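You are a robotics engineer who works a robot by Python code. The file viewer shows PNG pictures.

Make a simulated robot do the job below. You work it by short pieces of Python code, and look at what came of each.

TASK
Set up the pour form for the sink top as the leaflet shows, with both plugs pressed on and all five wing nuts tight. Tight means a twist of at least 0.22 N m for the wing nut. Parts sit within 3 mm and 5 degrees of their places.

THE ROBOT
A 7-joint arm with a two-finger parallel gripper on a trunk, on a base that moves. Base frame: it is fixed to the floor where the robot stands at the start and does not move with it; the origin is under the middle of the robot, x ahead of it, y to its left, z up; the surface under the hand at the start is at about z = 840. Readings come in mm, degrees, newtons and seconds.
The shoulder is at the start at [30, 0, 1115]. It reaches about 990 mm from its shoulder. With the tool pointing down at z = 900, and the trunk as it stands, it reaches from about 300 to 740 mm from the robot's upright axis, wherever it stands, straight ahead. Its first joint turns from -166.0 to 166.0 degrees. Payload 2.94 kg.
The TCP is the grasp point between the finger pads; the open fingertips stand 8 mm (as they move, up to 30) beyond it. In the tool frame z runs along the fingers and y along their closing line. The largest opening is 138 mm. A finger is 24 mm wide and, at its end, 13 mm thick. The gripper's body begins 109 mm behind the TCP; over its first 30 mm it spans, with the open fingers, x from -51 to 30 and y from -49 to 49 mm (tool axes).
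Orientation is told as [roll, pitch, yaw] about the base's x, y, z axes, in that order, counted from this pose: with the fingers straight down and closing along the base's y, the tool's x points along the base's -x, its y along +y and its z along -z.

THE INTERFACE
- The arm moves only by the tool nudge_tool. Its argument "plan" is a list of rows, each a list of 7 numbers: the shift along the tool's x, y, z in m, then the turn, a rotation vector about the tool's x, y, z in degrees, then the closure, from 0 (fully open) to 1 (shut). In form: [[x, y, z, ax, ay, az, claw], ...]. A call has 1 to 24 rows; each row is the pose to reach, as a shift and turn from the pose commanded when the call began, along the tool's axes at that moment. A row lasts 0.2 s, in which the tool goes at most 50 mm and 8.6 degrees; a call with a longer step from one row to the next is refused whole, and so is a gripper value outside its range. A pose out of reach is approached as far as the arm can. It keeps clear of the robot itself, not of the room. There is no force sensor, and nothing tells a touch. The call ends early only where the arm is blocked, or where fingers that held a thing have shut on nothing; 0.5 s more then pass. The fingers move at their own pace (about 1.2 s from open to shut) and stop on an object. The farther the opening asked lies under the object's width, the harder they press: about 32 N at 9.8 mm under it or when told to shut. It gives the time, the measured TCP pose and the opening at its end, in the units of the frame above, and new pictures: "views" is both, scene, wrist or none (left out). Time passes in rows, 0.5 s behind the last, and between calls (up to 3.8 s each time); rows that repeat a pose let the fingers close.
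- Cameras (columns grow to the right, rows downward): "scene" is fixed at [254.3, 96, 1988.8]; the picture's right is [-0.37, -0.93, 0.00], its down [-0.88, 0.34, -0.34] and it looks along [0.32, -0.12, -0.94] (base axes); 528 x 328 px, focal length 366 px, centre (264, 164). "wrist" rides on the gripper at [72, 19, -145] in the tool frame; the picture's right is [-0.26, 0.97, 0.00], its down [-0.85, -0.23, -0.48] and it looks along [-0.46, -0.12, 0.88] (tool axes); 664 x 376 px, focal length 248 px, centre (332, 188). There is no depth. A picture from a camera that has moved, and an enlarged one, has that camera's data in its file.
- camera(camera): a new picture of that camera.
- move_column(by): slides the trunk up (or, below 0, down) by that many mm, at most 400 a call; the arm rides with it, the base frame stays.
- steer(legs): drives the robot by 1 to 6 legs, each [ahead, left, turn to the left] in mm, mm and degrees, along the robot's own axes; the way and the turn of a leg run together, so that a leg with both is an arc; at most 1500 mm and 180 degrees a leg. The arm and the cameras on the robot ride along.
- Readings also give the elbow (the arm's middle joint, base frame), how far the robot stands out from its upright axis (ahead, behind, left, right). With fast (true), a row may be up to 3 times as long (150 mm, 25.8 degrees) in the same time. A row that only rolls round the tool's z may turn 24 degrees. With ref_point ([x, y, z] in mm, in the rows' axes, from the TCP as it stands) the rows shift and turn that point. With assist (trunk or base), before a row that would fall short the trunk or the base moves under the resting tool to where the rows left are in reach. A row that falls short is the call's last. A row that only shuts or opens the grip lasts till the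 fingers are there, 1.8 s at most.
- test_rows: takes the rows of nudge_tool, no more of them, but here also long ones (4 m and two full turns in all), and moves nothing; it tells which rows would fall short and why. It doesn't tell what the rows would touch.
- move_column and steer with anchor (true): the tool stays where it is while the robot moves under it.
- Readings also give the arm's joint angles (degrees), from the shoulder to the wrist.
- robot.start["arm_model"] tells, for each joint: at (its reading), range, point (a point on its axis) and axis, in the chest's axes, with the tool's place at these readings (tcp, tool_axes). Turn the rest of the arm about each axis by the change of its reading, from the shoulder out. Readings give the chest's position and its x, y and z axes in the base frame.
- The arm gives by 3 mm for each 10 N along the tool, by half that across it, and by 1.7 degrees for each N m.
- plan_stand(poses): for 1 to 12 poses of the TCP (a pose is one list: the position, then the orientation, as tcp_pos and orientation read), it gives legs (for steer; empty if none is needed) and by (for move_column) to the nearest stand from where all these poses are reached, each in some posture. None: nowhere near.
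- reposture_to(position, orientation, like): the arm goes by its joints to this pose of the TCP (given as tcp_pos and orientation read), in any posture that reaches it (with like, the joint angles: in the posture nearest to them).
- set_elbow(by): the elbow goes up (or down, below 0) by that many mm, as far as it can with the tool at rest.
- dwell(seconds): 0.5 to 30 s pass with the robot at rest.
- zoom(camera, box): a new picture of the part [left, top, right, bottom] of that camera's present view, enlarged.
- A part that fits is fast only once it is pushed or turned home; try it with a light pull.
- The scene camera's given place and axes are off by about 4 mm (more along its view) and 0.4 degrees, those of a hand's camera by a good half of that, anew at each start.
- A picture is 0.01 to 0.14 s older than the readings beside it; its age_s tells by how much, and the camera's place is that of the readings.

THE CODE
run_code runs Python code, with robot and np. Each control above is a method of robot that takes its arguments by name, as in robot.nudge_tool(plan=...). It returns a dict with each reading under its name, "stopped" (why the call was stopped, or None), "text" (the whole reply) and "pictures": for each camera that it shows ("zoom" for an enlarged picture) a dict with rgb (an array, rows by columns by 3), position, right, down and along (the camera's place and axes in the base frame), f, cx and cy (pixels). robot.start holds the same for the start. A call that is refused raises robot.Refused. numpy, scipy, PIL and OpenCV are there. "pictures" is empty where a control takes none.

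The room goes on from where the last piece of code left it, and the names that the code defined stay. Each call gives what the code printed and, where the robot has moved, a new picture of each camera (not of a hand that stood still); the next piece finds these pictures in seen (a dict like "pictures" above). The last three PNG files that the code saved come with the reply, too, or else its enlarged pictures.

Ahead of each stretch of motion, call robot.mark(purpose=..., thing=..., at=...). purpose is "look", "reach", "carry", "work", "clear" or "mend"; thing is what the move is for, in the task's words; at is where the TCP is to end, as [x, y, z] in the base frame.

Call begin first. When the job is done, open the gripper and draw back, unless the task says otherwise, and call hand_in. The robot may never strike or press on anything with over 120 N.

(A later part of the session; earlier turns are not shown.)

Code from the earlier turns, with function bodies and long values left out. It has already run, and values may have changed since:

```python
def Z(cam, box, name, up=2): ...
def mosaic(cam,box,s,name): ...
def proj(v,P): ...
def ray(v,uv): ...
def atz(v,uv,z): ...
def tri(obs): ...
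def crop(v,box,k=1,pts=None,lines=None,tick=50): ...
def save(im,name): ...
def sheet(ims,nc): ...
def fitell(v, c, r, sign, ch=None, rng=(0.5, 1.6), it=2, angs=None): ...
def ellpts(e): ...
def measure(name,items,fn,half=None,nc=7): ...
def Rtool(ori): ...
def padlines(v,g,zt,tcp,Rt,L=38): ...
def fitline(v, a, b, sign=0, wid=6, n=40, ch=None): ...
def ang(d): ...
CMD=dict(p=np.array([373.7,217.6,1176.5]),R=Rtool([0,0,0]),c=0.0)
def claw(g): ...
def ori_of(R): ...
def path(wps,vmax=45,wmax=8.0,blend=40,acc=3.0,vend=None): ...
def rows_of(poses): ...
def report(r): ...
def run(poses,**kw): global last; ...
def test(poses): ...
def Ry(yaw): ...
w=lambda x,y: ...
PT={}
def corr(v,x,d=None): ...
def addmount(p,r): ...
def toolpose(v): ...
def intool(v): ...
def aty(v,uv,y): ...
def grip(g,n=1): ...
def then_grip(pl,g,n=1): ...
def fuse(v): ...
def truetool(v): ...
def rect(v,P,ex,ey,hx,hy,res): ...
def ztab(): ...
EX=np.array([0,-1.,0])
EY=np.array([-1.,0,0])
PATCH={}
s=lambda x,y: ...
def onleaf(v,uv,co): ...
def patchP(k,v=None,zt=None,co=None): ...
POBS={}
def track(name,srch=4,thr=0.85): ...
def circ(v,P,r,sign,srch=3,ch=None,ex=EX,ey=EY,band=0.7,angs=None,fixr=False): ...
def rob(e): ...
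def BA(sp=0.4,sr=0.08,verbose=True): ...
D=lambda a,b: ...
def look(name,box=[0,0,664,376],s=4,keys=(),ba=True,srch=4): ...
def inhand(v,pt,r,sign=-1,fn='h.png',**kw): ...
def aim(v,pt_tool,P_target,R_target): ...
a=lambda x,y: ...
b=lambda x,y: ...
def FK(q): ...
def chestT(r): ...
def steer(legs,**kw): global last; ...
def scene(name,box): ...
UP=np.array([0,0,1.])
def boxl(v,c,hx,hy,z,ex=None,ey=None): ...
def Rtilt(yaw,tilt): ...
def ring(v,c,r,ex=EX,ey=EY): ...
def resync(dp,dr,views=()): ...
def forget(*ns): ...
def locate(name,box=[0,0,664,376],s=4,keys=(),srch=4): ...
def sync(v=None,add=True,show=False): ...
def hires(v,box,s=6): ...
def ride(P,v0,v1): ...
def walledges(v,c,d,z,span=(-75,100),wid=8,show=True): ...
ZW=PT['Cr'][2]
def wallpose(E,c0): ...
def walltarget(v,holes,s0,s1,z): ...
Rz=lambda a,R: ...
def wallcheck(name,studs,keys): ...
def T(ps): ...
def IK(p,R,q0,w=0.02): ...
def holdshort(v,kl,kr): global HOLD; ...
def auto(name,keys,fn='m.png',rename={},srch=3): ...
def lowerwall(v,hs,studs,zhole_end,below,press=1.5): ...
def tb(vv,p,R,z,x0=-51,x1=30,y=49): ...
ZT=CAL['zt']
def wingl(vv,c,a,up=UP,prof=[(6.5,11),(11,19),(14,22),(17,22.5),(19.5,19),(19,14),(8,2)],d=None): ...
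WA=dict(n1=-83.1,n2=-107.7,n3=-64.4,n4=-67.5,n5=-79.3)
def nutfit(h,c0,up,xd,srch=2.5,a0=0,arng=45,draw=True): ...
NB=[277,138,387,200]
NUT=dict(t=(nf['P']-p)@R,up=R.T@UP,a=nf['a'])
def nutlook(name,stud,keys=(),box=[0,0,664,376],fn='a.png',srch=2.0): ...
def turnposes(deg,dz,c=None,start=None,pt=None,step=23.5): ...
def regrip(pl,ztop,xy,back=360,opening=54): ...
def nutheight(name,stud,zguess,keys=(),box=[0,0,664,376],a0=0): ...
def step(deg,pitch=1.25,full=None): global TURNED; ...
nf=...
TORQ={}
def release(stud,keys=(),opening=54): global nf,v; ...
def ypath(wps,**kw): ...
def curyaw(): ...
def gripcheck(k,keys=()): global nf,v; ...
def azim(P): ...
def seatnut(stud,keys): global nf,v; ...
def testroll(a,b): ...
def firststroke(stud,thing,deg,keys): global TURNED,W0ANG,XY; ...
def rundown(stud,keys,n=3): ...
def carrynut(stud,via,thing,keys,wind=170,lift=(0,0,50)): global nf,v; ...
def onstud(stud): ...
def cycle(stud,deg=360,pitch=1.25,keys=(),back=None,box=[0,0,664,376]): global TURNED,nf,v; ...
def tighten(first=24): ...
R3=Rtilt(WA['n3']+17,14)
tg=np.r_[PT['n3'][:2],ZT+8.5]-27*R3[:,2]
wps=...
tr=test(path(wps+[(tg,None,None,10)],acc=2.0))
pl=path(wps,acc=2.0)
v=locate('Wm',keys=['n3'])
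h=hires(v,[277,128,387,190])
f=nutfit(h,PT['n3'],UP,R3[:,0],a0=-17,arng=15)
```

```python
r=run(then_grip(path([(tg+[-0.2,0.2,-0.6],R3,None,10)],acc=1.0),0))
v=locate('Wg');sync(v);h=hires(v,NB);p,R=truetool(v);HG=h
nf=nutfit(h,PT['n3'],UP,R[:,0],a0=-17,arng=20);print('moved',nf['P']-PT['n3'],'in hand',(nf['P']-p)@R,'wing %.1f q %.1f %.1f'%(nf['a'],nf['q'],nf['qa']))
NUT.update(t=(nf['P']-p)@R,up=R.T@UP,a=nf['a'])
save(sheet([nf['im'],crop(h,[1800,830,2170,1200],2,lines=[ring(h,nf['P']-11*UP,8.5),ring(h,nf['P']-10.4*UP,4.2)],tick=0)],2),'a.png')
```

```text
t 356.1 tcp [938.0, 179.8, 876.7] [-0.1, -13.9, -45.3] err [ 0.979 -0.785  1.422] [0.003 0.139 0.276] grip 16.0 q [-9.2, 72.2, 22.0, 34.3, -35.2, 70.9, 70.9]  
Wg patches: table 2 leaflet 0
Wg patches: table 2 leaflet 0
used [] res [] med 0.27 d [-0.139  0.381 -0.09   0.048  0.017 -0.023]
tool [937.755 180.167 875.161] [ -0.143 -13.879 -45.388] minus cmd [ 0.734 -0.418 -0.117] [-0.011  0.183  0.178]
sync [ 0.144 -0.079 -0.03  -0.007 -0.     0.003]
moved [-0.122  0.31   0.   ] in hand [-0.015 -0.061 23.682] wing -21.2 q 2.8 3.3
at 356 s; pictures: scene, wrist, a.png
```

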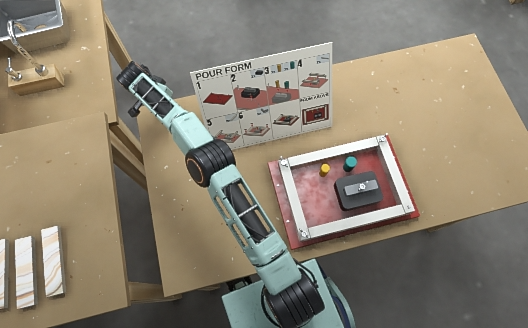

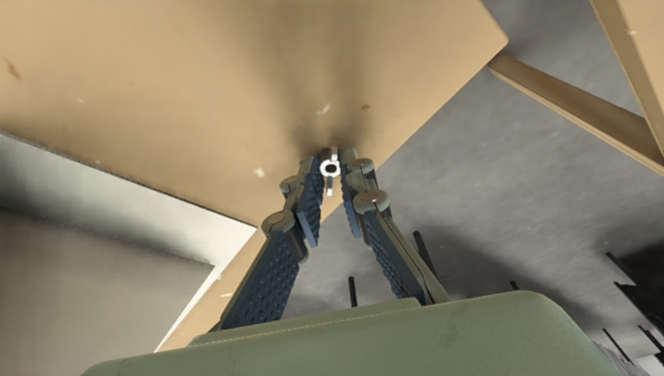

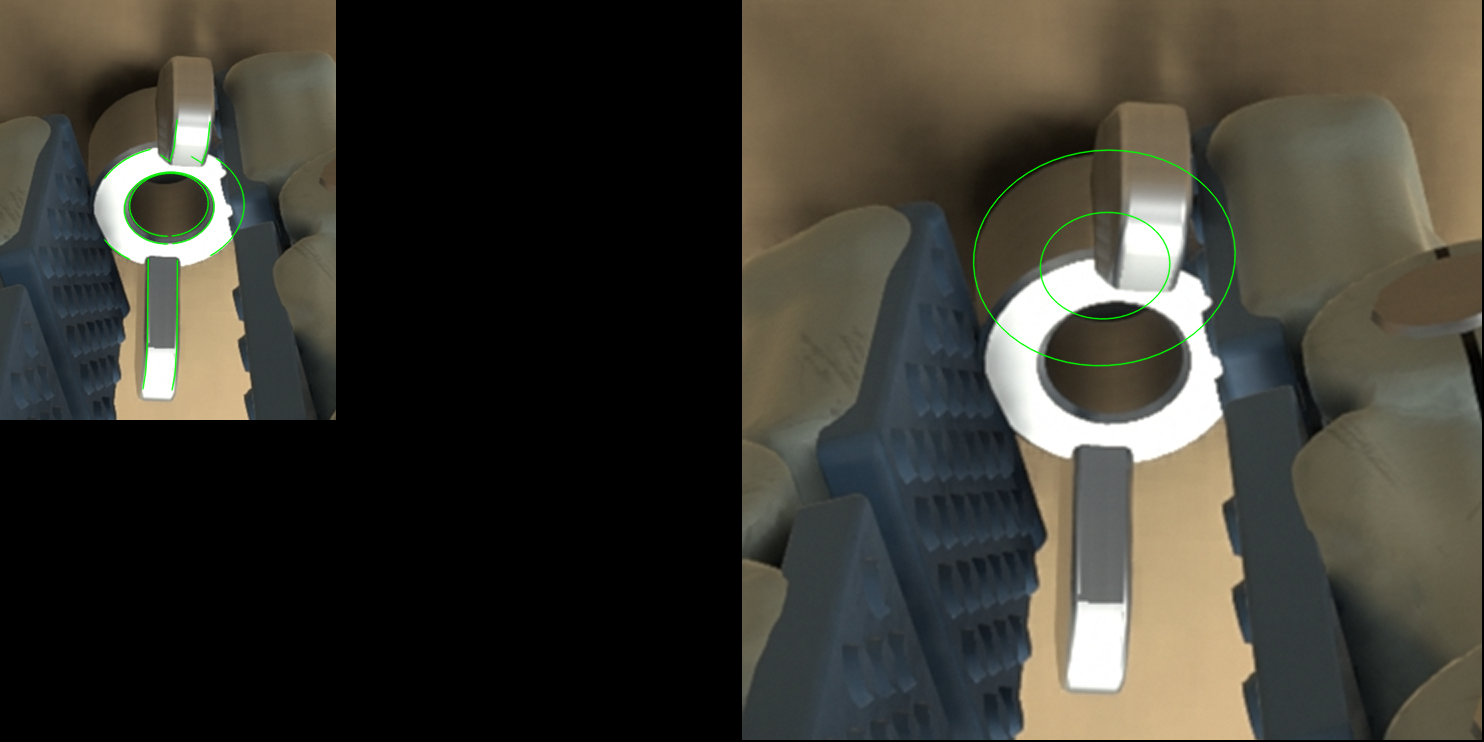

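```python
Rg=truetool(v)[1];Rt=Rz(55+45.4,Rg);tg=PT['sNR']+[0,0,5+11]-Rt@NUT['t'];print(tg,ori_of(Rt))
robot.mark(purpose='carry',thing='fifth wing nut',at=list(tg-[0,0,8]))
pl=path([(CMD['p']+[-16,8,46],None,None,28),([700,215,1000],Rz(15,Rg),None,49),([500,-200,1005],Rz(65,Rg),None,49),(tg+[8,2,45],Rt,None,49),(tg,None,None,18)],acc=2.0,wmax=8.4)
def cone(deg,dz,start=None):
    p0,R0,c0=start or (CMD['p'],CMD['R'],CMD['c']);A=p0+R0@NUT['t'];n=int(np.ceil(deg/8.2+0.8));w_=np.ones(n);w_[[0,-1]]=0.6
    return [(A-Rz(-deg*f,R0)@NUT['t']-UP*dz*f,Rz(-deg*f,R0),c0) for f in np.cumsum(w_)/w_.sum()]
tr=test(pl+cone(90,0.3,pl[-1]));assert 'every row' in tr['text'];print(len(pl))
r=run(pl);v,nf=nutlook('Wh','sNR',[]);sync(v)
h=v['h'];p,R=truetool(v);up=R@NUT['up'];print(up)
save(crop(h,[1800,830,2170,1200],2,lines=[ring(h,nf['P']-11*up,8.5),ring(h,nf['P']-10.4*up,4.2)],tick=0),'b.png')
```

```text
[ 319.178 -401.646  948.237] [ -0.143 -13.879  55.012]
38 rows; every row is in reach
26
t 359.3 tcp [583.7, -21.5, 1004.9] [-0.3, -13.6, -1.8] err [-1.925  0.829  2.041] [-0.144  0.284 -0.044] grip 16.0 q [40.2, -2.1, 28.4, 133.3, 5.4, 35.1, -14.4]  
t 362.2 tcp [321.8, -402.3, 949.3] [-0.1, -13.9, 55.0] err [ 2.622 -0.654  1.063] [ 0.041  0.022 -0.002] grip 16.0 q [82.6, 30.3, 0.2, 99.1, 10.7, 61.3, -143.6]  
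Wh patches: table 19 leaflet 0
Wh patches: table 19 leaflet 0
used [] res [] med 0.11 d [ 0.096  0.506 -0.483  0.028 -0.047  0.007]
tool [ 321.309 -400.971  948.921] [ -0.199 -13.984  55.024] minus cmd [2.131 0.675 0.684] [ 0.055 -0.105 -0.002]
nut in hand [ 0.256 -0.061 23.615] wing -21.8 q 2.1 2.2 | bottom - stud top [2.03 0.48 5.69]
sync [ 0.555 -0.048  0.272 -0.016  0.006  0.026]
[-0.002 -0.001  1.   ]
at 362 s; pictures: scene, wrist, a.png, b.png
```

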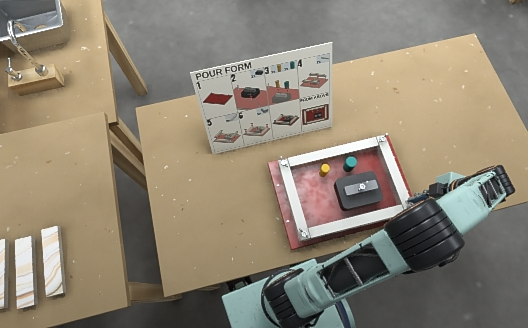

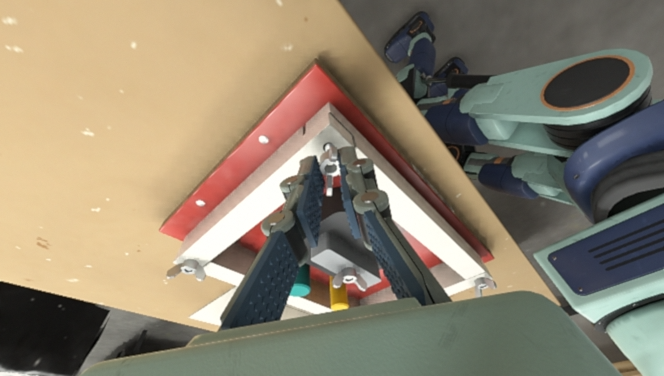

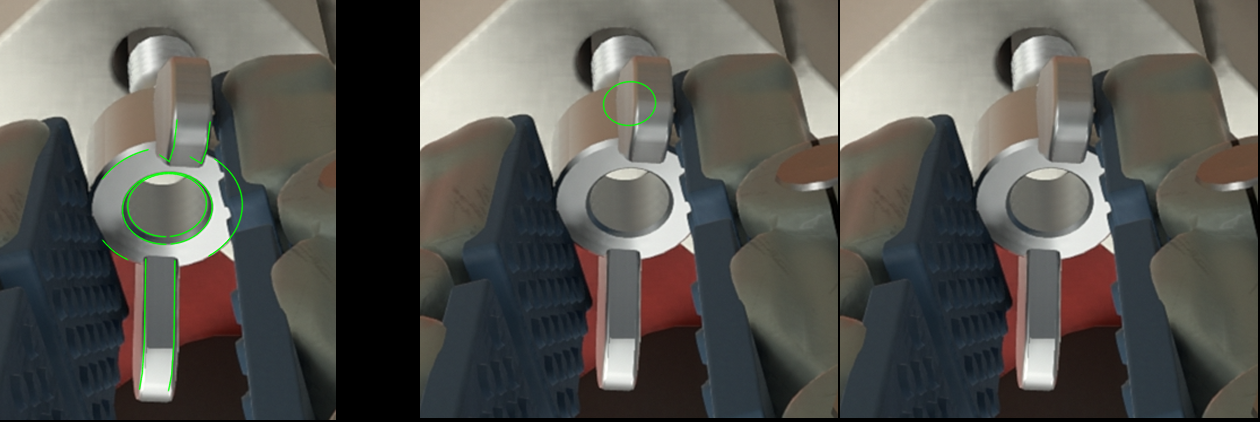

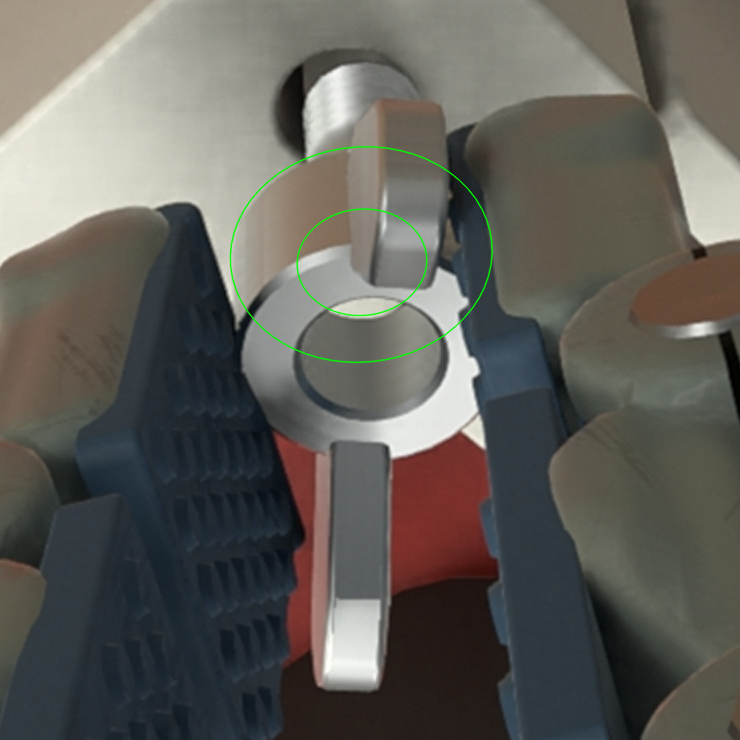

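```python
seatnut('sNR',[]);print(onstud('sNR'));test(cone(90,0.3))
```

```text
t 363.7 tcp [318.4, -403.0, 940.3] [-0.2, -14.0, 55.0] err [ 0.394 -0.9    1.485] [ 0.083 -0.121 -0.053] grip 16.0 q [83.0, 31.2, 0.2, 99.2, 10.9, 60.5, -144.2]  
Ws patches: table 20 leaflet 0
Ws patches: table 20 leaflet 0
used [] res [] med 0.09 d [ 0.549  0.802 -0.076  0.044 -0.078  0.031]
tool [ 319.116 -401.717  940.719] [ -0.261 -14.147  55.065] minus cmd [1.111 0.383 1.905] [ 0.169 -0.254 -0.002]
nut in hand [ 0.385 -0.013 23.583] wing -21.4 q 2.0 2.1 | bottom - stud top [-0.19 -0.29 -2.49]
True
12 rows; every row is in reach
at 364 s; pictures: scene, wrist, a.png
```

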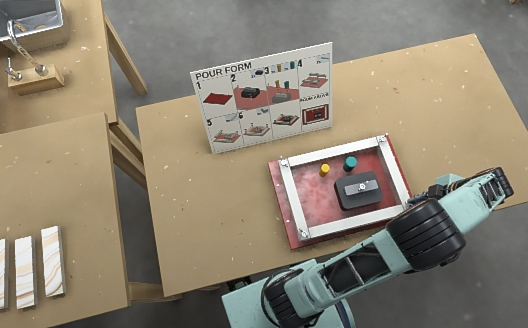

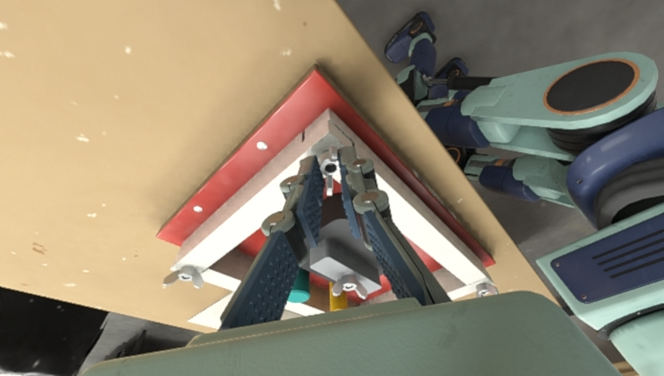

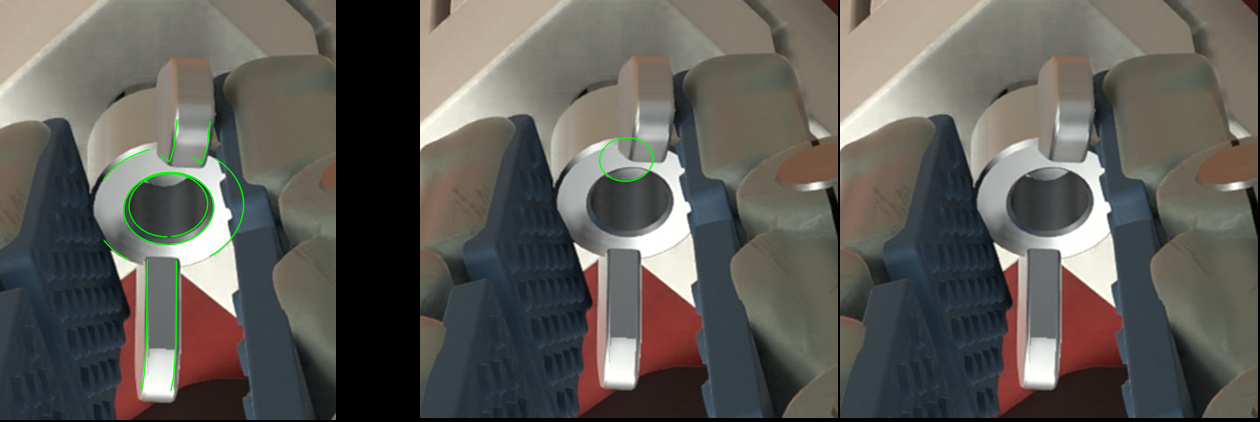

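```python
p,R=truetool(v);NUT['t']=(nf['P']-p)@R;W0ANG=(ang(R[:,0])+nf['a'])%180;print('start wing',W0ANG)
robot.mark(purpose='work',thing='fifth wing nut',at=[PT['sNR'][0],PT['sNR'][1],933.5])
r=run(cone(90,0.3))
v,nf=nutlook('Ws','sNR',[]);p,R=truetool(v);print('wing now',(ang(R[:,0])+nf['a'])%180)
```

```text
start wing 33.66505420139461
t 366.5 tcp [318.0, -393.4, 940.4] [0.0, -14.2, -34.8] err [1.194 1.334 1.885] [-0.076 -0.358  0.196] grip 16.0 q [69.8, 19.2, -15.5, 120.3, 28.0, 35.1, -71.9]  
Ws patches: table 7 leaflet 4
Ws patches: table 7 leaflet 4
used [] res [] med 0.11 d [-0.31  -0.006  0.102  0.012  0.075  0.107]
tool [ 317.949 -393.746  940.38 ] [ -0.097 -14.09  -34.586] minus cmd [1.143 0.989 1.865] [-0.09  -0.215  0.386]
nut in hand [ 0.337  0.03  23.595] wing -20.8 q 2.2 2.4 | bottom - stud top [-0.1   0.2  -2.84]
wing now 124.61352230203197
at 366 s; pictures: scene, wrist, a.png
```

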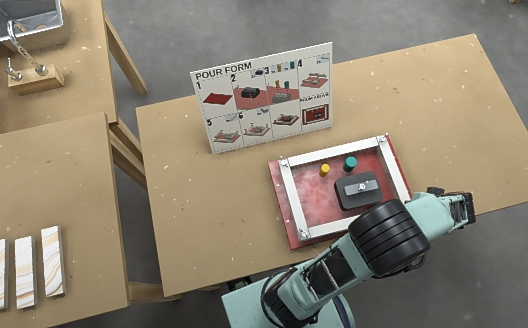

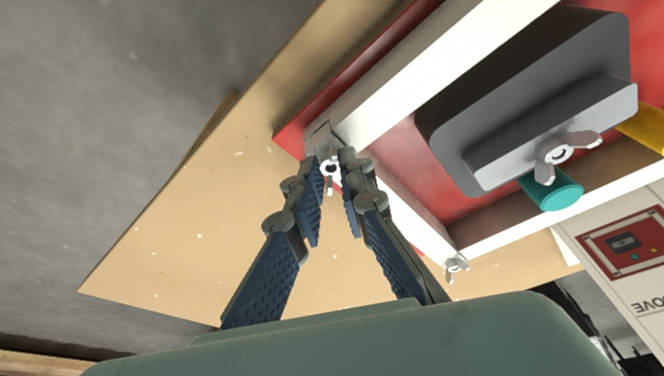

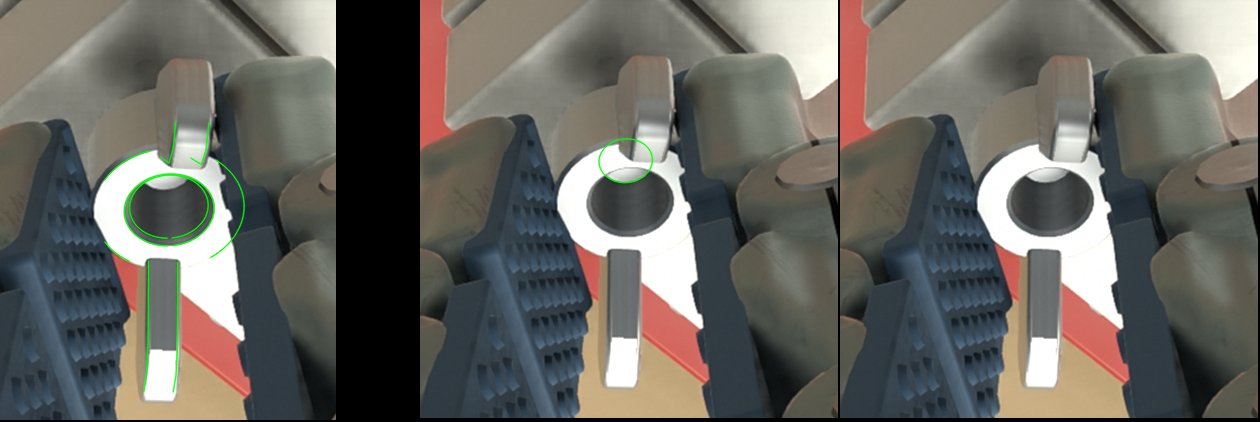

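```python
XY=PT['sNR'][:2]-[0.8,0.5];ztop=nf['P'][2];ZB=-0.2;TURNED=90
yw=(ang(R[:,0])+nf['a'])%180-22.5;y0=ori_of(CMD['R'])[2];tg=np.r_[XY,ztop+21.9+ZB]
pl=grip(54)+[(p_,R_,claw(54)) for p_,R_,c_ in path([(tg,Ry(y0+16),None)],acc=0,wmax=8.3)]
pl+=turnposes(-(yw-y0-16),0,start=pl[-1],pt=np.zeros(3))
r=run(then_grip(pl,0));print([l for l in r['text'].split('\n') if 'allow' in l])
v,nf=nutheight('Wn','sNR',ztop,[],a0=10);testroll(360,0)
```

```text
t 370.2 tcp [322.7, -398.2, 938.4] [-0.1, 0.1, 102.5] err [ 0.957 -0.651 -0.713] [-0.076 -0.119  0.387] grip 15.8 q [87.4, 24.7, 13.1, 109.8, -7.3, 46.3, -173.1]  
["joints allow a turn about the tool's z of: [360.0, -40.0]"]
Wn patches: table 2 leaflet 2
Wn patches: table 2 leaflet 2
used [] res [] med 0.17 d [-0.135  0.116  0.313  0.05   0.019  0.004]
tool [ 322.591 -397.424  938.599] [ -0.11    0.023 102.493] minus cmd [ 0.848  0.124 -0.514] [ 0.001 -0.113  0.38 ]
nut top above stud top: by pose 8.02, by stud 7.92 (rms 0.02) side 0.02 in hand [-0.416 -0.039 21.427] wing 23.6 world wing 126.1 q 1.7 2.3
360 0 every row is in reach
at 370 s; pictures: scene, wrist, a.png
```

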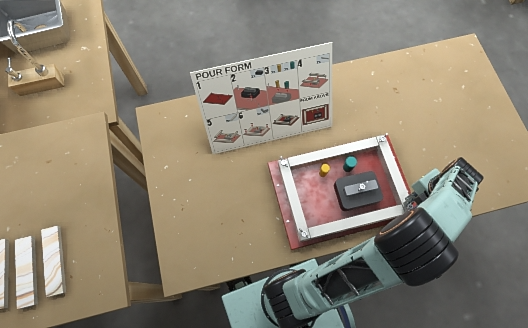

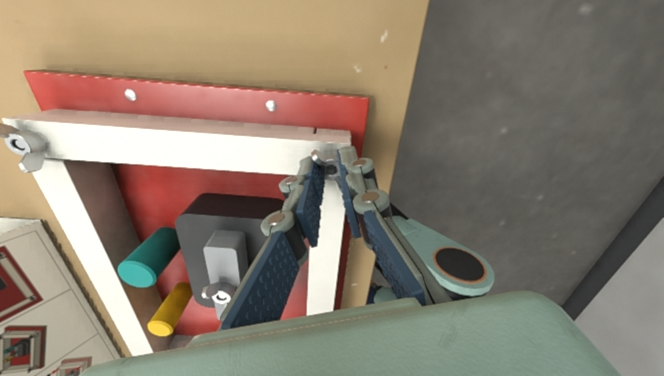

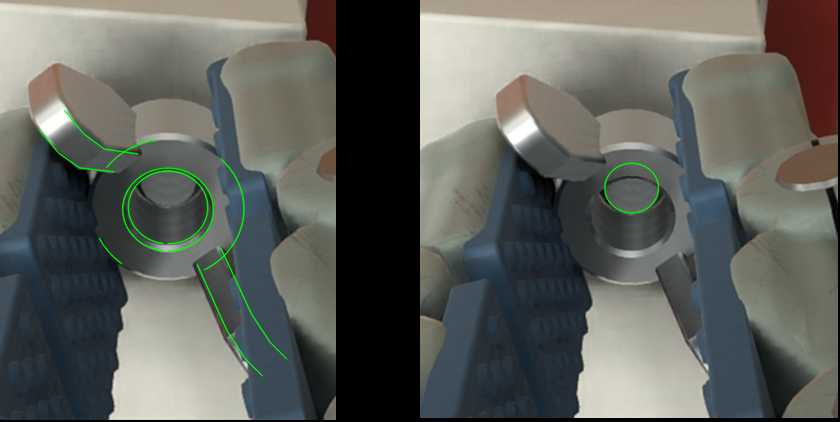

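```python
ZB=0.3
rundown('sNR',[],n=4)
```

```text
t 374.0 tcp [322.9, -397.1, 938.2] [0.0, 0.1, 101.9] err [1.157 0.449 0.337] [-0.098 -0.021 -0.214] grip 15.8 q [29.2, 41.0, -63.1, 109.9, 44.0, 57.6, 145.2]  
t 379.3 tcp [323.2, -398.5, 939.1] [-0.2, 0.2, 102.3] err [ 1.457 -0.951  0.978] [-0.153 -0.238  0.187] grip 15.8 q [91.5, 25.2, 18.1, 109.9, -10.3, 46.3, -170.6]  
Wn patches: table 2 leaflet 2
Wn patches: table 2 leaflet 2
used [] res [] med 0.21 d [ 0.081  0.559 -0.38  -0.02   0.033  0.066]
tool [ 322.577 -397.76   938.141] [ -0.195   0.155 102.437] minus cmd [ 0.835 -0.211  0.019] [-0.11  -0.224  0.323]
nut top above stud top: by pose 6.64, by stud 6.66 (rms 0.02) side 0.01 in hand [-0.747 -0.056 22.225] wing 23.8 world wing 126.2 q 1.6 2.2
turned 450
t 383.1 tcp [322.8, -398.6, 937.5] [-0.3, 0.0, 102.3] err [ 1.057 -1.051  0.628] [ 0.063 -0.293  0.186] grip 15.8 q [30.4, 40.0, -61.2, 109.7, 42.7, 56.9, 146.0]  
t 388.6 tcp [322.9, -398.5, 937.7] [0.0, -0.1, 102.3] err [ 1.157 -0.951  0.835] [0.098 0.021 0.186] grip 15.8 q [93.0, 25.6, 20.1, 109.8, -11.8, 46.6, -169.0]  
Wn patches: table 3 leaflet 2
Wn patches: table 3 leaflet 2
used [] res [] med 0.25 d [ 0.857 -0.035 -0.27  -0.07   0.028 -0.039]
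tool [ 322.568 -397.716  936.92 ] [  0.044   0.01  102.244] minus cmd [ 0.826 -0.167  0.055] [-0.019  0.041  0.13 ]
nut top above stud top: by pose 5.38, by stud 5.68 (rms 0.02) side 0.04 in hand [-0.554 -0.014 21.985] wing 23.6 world wing 125.8 q 1.6 2.4
turned 810
t 392.4 tcp [322.6, -398.5, 936.4] [-0.5, 0.0, 102.1] err [ 0.857 -0.951  0.785] [ 0.105 -0.489 -0.014] grip 15.8 q [31.2, 39.2, -60.0, 109.8, 41.8, 56.2, 146.7]  
t 397.7 tcp [322.7, -398.2, 936.7] [0.0, -0.2, 102.4] err [ 0.957 -0.651  0.815] [0.195 0.042 0.286] grip 15.8 q [94.8, 26.1, 22.3, 109.6, -13.1, 47.0, -168.0]  
Wn patches: table 3 leaflet 2
Wn patches: table 3 leaflet 2
used [] res [] med 0.17 d [-0.348  0.193  0.01  -0.005  0.055 -0.053]
tool [ 322.64  -397.42   936.387] [ -0.035  -0.203 102.303] minus cmd [0.898 0.128 0.502] [0.205 0.009 0.189]
nut top above stud top: by pose 4.68, by stud 4.57 (rms 0.03) side -0.02 in hand [-0.317 -0.101 22.569] wing 23.4 world wing 125.7 q 1.7 2.4
turned 1170
t 401.5 tcp [323.2, -397.0, 935.7] [-0.2, 0.1, 102.2] err [1.457 0.549 1.065] [-0.056 -0.217  0.087] grip 15.8 q [31.9, 38.3, -58.5, 110.0, 40.4, 55.1, 147.6]  
t 406.8 tcp [322.6, -399.5, 935.5] [-0.5, 0.0, 102.0] err [ 0.857 -1.951  0.731] [ 0.104 -0.489 -0.114] grip 16.1 q [96.6, 26.5, 24.3, 109.7, -14.1, 46.7, -167.1]  
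Wn patches: table 2 leaflet 2
Wn patches: table 2 leaflet 2
used [] res [] med 0.13 d [ 0.061 -0.057 -0.017 -0.026  0.049  0.021]
tool [ 322.686 -398.509  934.929] [ -0.392   0.002 102.027] minus cmd [ 0.943 -0.961  0.16 ] [ 0.08  -0.384 -0.087]
nut top above stud top: by pose 3.49, by stud 3.18 (rms 0.02) side -0.04 in hand [-1.575 -0.116 22.495] wing 22.6 world wing 124.6 q 1.7 2.4
turned 1530
seat expected at [1767, 1765, 1842, 1881, 1842]
at 407 s; pictures: scene, wrist, a.png
```

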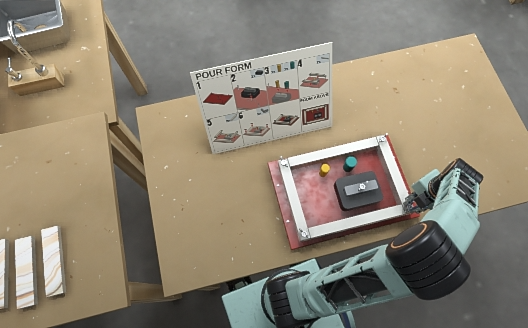

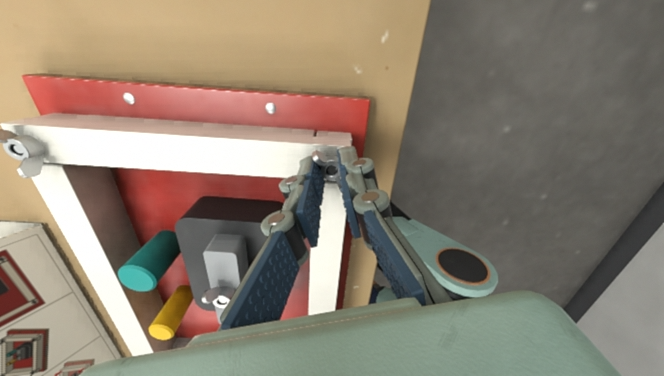

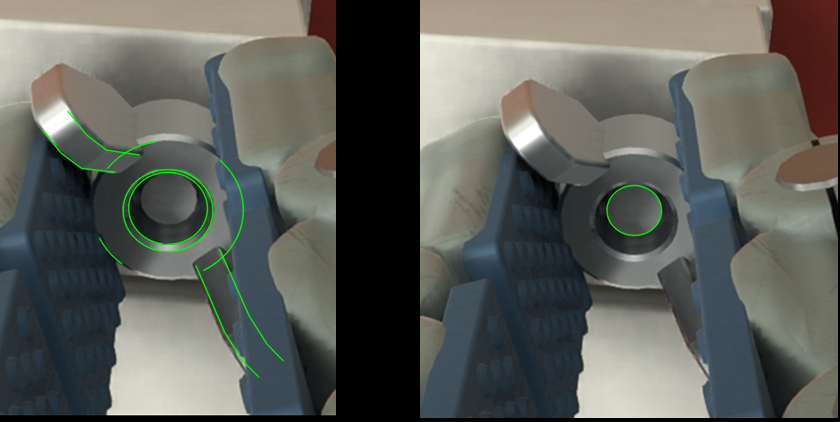

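```python
if tighten(first=285):
    robot.mark(purpose='clear',thing='fifth wing nut',at=list(CMD['p']+[0,0,110]));release('sNR',[])
print(TORQ)
```

```text
turned 1815 lag 0.19 grip 16.1 wing 24.0 in hand [-1.32  0.03 22.5 ] dz 0.2 q7 84.9
turned 1831 lag 0.98 grip 16.3 wing 26.2 in hand [-1.01  0.14 22.5 ] dz 0.6 q7 98.1
Wa patches: table 2 leaflet 0
Wa patches: table 2 leaflet 0
used [] res [] med 0.14 d [-0.06   0.642 -0.091  0.11   0.003 -0.052]
tool [ 323.871 -397.348  934.284] [  0.023   0.103 162.04 ] minus cmd [ 0.893 -0.744  0.56 ] [-0.054 -0.09   0.926]
t 411.2 tcp [324.3, -397.9, 934.2] [0.1, 0.2, 161.0] err [ 1.322 -1.296  0.476] [-0.16  -0.157 -0.114] grip 54.3 q [42.0, 31.1, -43.3, 110.3, 28.0, 49.4, 98.9]  
Wb patches: table 2 leaflet 0
Wb patches: table 2 leaflet 0
used [] res [] med 0.02 d [-0.084 -0.036  0.06  -0.004  0.018 -0.005]
tool [ 322.678 -396.748  934.218] [  0.113   0.127 160.993] minus cmd [-0.3   -0.144  0.494] [-0.148 -0.083 -0.121]
nut top above stud top: by pose 1.93, by stud 2.03 (rms 0.03) side 0.02 in hand [ 0.018  0.099 22.941] wing 26.0 world wing 7.0 q 1.8 2.8
spring-back 1.05 deg (reading 1.1) -> 0.62 N m
{'sFR': np.float64(0.5784397671213275), 'sNL': np.float64(0.67707078179833), 'sFL': np.float64(0.35040306551035), 'sC': np.float64(0.6609129515841767), 'sNR': np.float64(0.6160554179885982)}
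at 411 s; pictures: scene, wrist, a.png
```

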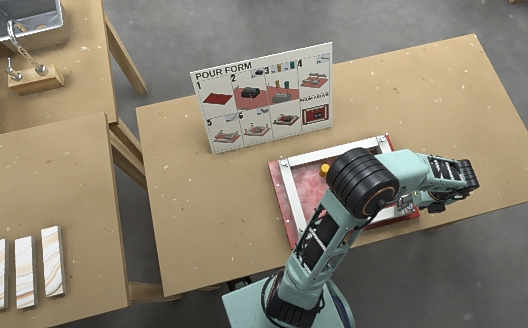

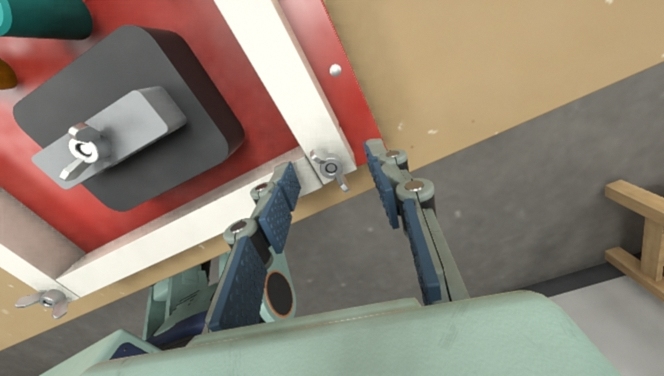

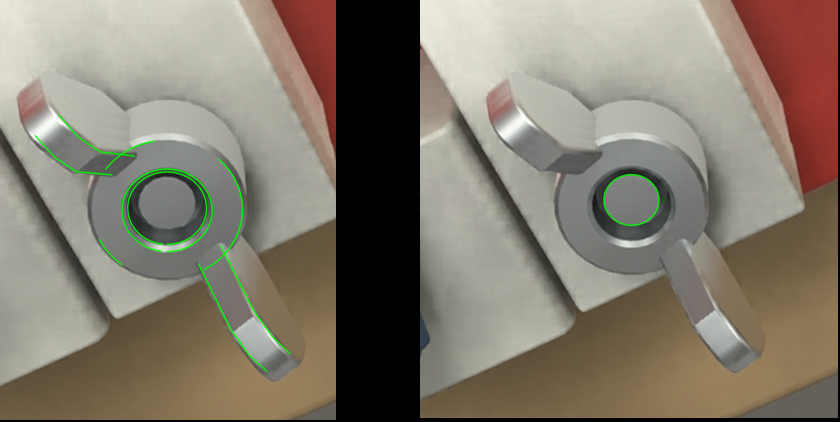

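```python
robot.mark(purpose='clear',thing='pour form',at=[265,-480,1050])
pl=path([(CMD['p']+[0,0,48],None,None,28),([265,-480,1050],None,138)],acc=2.0)
tr=test(pl);assert 'every row' in tr['text'];r=run(pl)
SF=scene('SF',[130,35,440,285])
L=[boxl(SF,PT['sC'],14,50,PT['sC'][2]-9)]
for a,b in (('sNL','sFL'),('sNR','sFR')): L.append(boxl(SF,(PT[a]+PT[b])/2,130,15,ZW+19))
for a,b in (('sNL','sNR'),('sFL','sFR')): L.append(boxl(SF,(PT[a]+PT[b])/2,15,149.5,ZW+19))
save(crop(SF,[1560,740,2580,1540],1.25,lines=L,tick=0),'a.png');save(crop(SF,[780,210,2640,1710],0.65,tick=0),'b.png')
for k,r0,ch in (('pY',11.75,(.3,.7,0)),('pT',15.5,(0,.5,.5))):
    e=circ(SF,np.r_[PT[k][:2],ZT+19+56.3],r0,1,ch=ch,band=0.8);print(k,(e['P']-PT[k])[:2],e['r'],e['rms'])
ims=[]
for k,a0 in dict(sFR=113.9,sNL=23.7,sFL=10.1,sC=110.9,sNR=7.0).items():
    f=nutfit(SF,PT[k]+[0,0,2],UP,np.array([1.,0,0]),srch=1.0,a0=a0,arng=30);print(k,(f['P']-PT[k]).round(2),'wing',round(f['a'],1),'at release',a0);ims.append(rect(SF,PT[k]+[0,0,2],EX,EY,130,130,0.22))
save(sheet(ims,5),'c.png')
track('SF');print('leaflet shift px',np.median([np.linalg.norm(u-PATCH[k]['uv']) for k,u in POBS['SF'].items() if k[0]=='l']))
```

```text
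7 rows; every row is in reach
t 413.1 tcp [265.9, -483.1, 1050.0] [-0.3, -0.2, 161.1] err [ 0.9 -3.1  0. ] [ 0.349  0.092 -0.014] grip 137.7 q [53.4, 33.8, -46.5, 85.1, 25.1, 72.2, 95.9]  
pY [ 0.799 -0.066] 12.155422293024225 0.2565940883380541
pT [ 1.116 -0.56 ] 15.983855459740072 0.2445799513498628
sFR [-0.09  0.19  2.  ] wing 113.3 at release 113.9
sNL [-0.02  0.07  2.  ] wing 24.3 at release 23.7
sFL [-0.11  0.08  2.  ] wing 10.9 at release 10.1
sC [ 0.51 -0.83  2.  ] wing 92.3 at release 110.9
sNR [-0.26  0.09  2.  ] wing 8.8 at release 7.0
SF patches: table 37 leaflet 60
leaflet shift px 0.005489444184733566
at 413 s; pictures: scene, wrist, a.png, b.png, c.png
```

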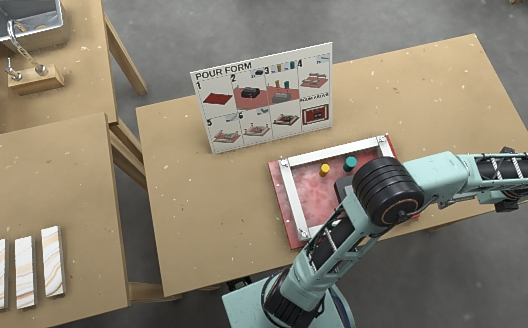

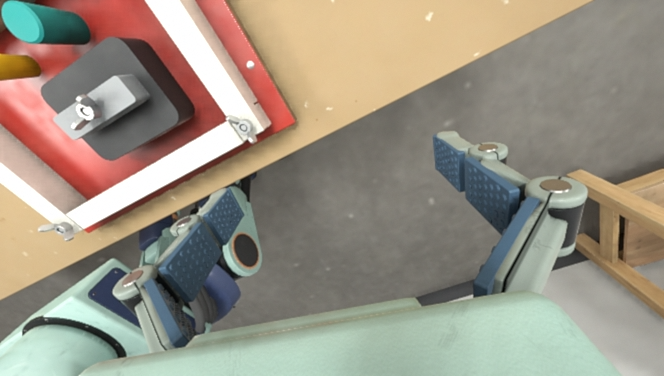

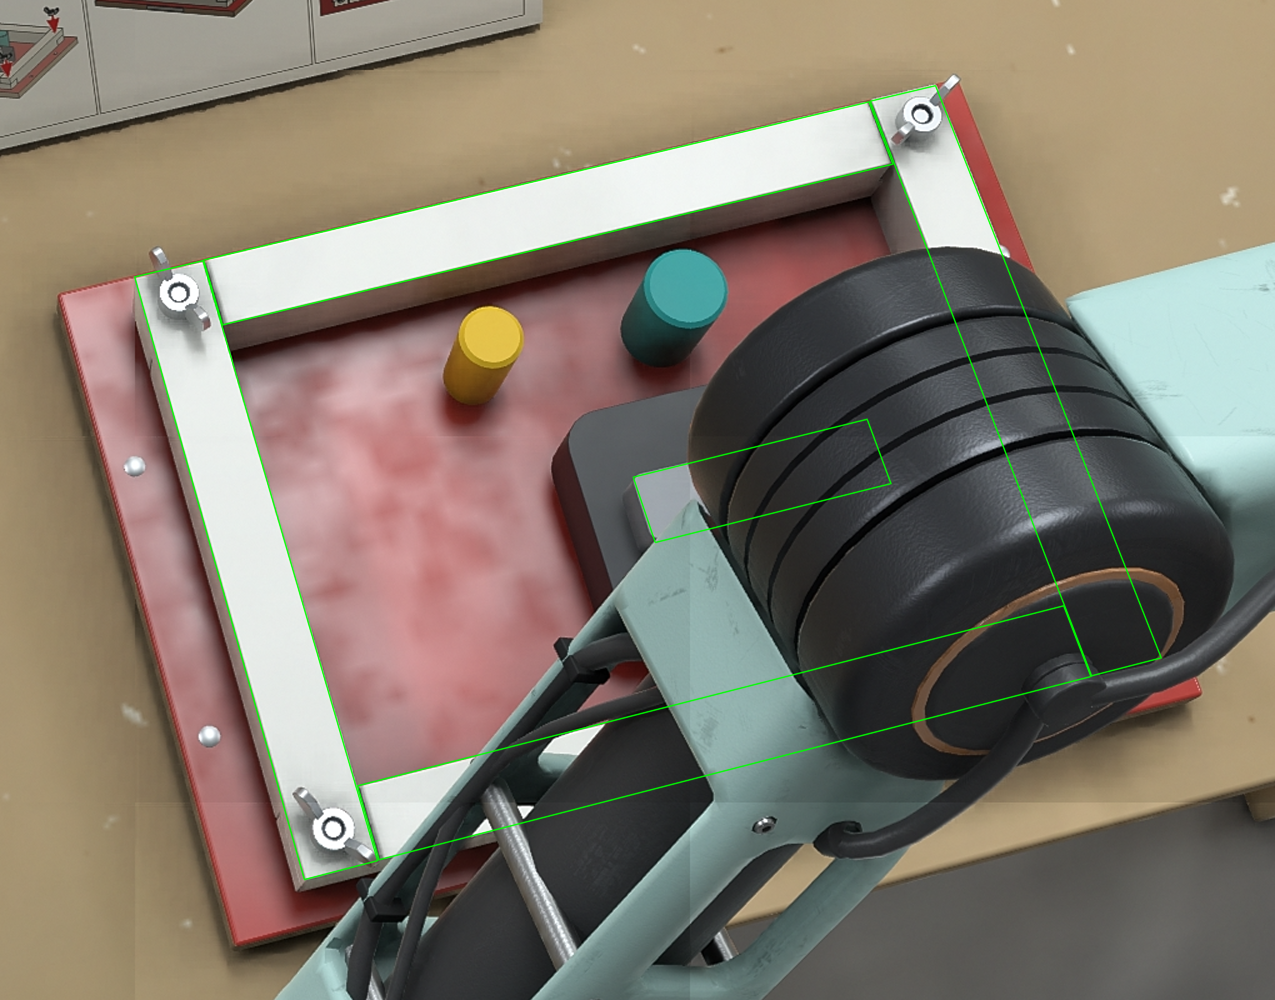

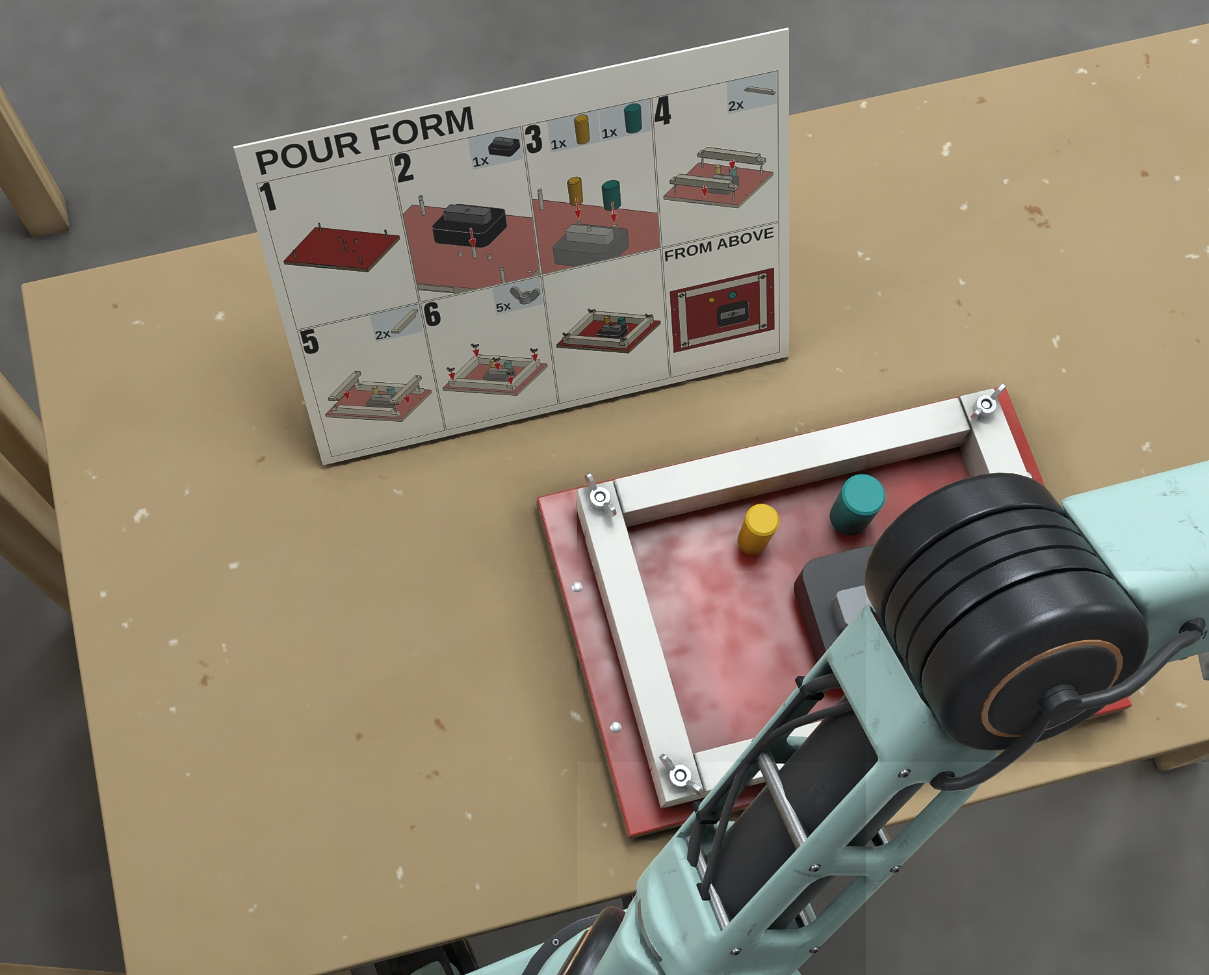

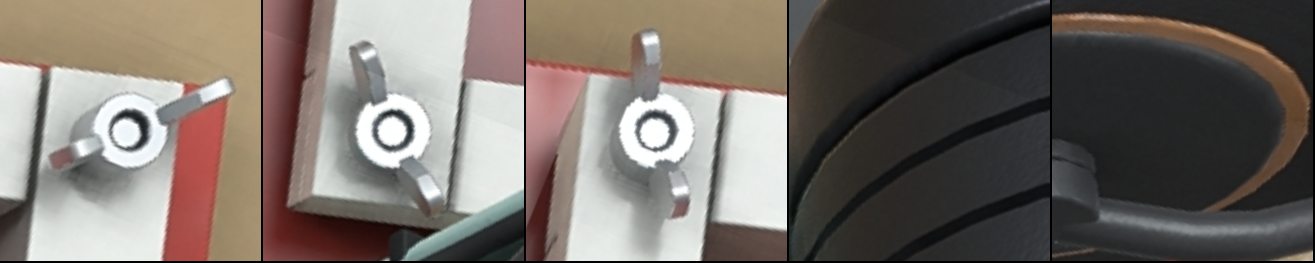

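```python
v=locate('WF',box=[0,0,520,260],s=6);ims=[]
for k,a0 in dict(sC=110.9,sNR=7.0).items():
    f=nutfit(v,PT[k]+[0,0,2],UP,np.array([1.,0,0]),srch=1.5,a0=a0,arng=30);print(k,(f['P']-PT[k]).round(2),'wing',round(f['a'],1),'at release',a0)
L=[boxl(v,PT['sC'],14,50,PT['sC'][2]-9),boxl(v,(PT['sNR']+PT['sFR'])/2,130,15,ZW+19),boxl(v,(PT['sNR']+PT['sNL'])/2,15,149.5,ZW+19),ring(v,np.r_[PT['pT'][:2],ZT+19],16.5),ring(v,np.r_[PT['pY'][:2],ZT+19],12.5)]
save(crop(v,[0,0,1900,1500],0.7,lines=L,tick=0),'a.png')
```

```text
WF patches: table 4 leaflet 0
WF patches: table 4 leaflet 0
used [] res [] med 0.25 d [-0.14   0.035  0.144  0.043  0.032 -0.02 ]
tool [ 264.91  -482.361 1049.802] [ -0.339  -0.184 161.032] minus cmd [-0.09  -2.361 -0.198] [ 0.38   0.064 -0.083]
sC [ 0.04 -0.23  2.  ] wing 109.5 at release 110.9
sNR [ 0.18 -0.1   2.  ] wing 5.8 at release 7.0
at 413 s; pictures: a.png
```

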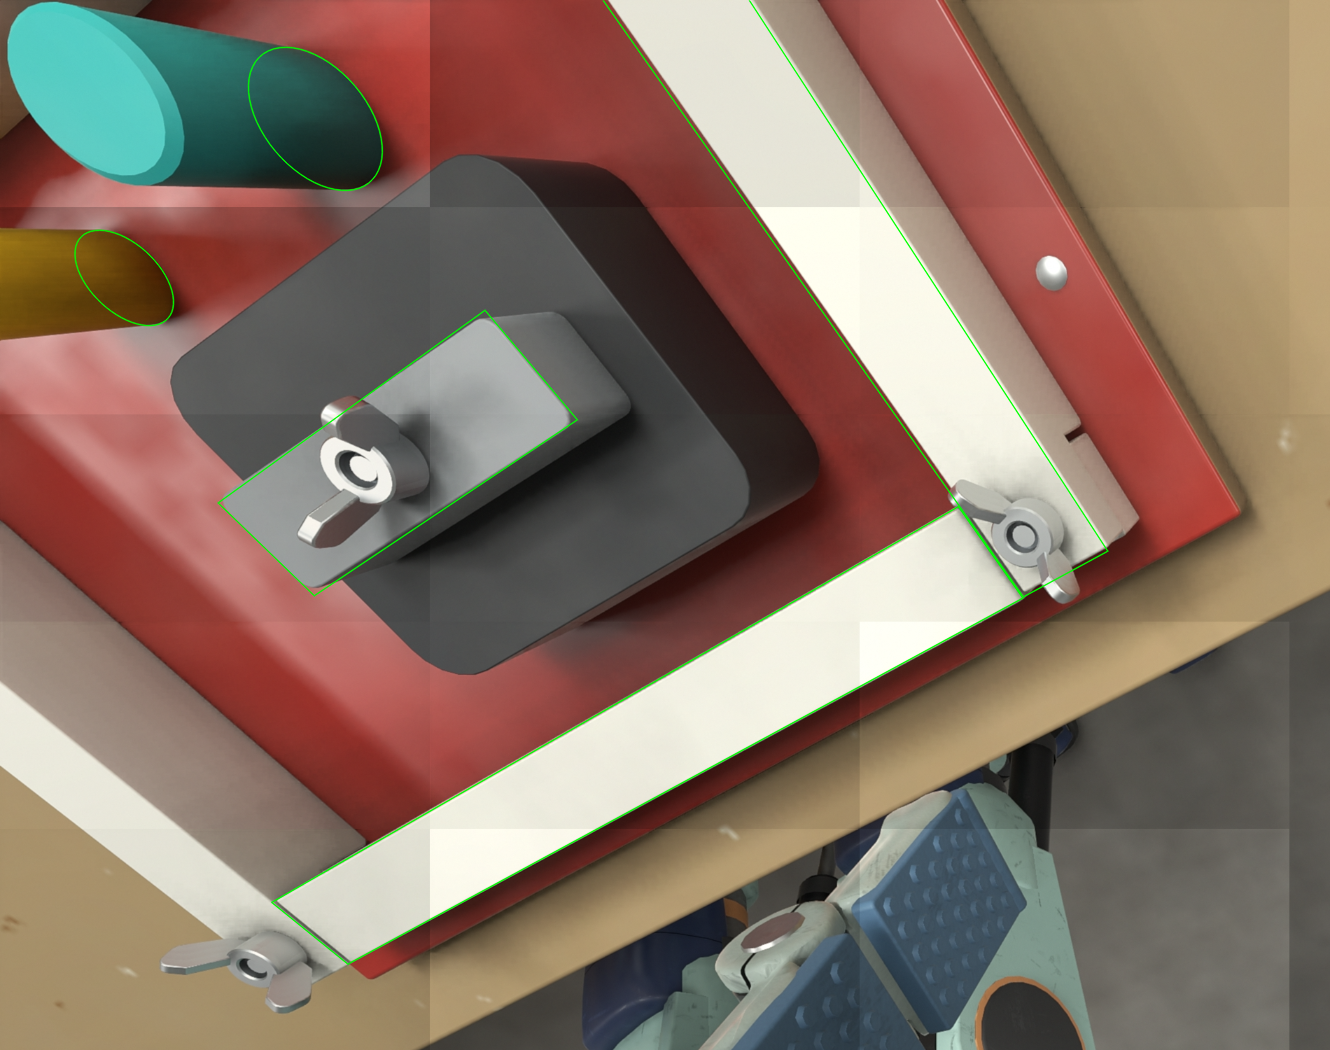

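Request:
hand_in()

```text
Handed in.
```

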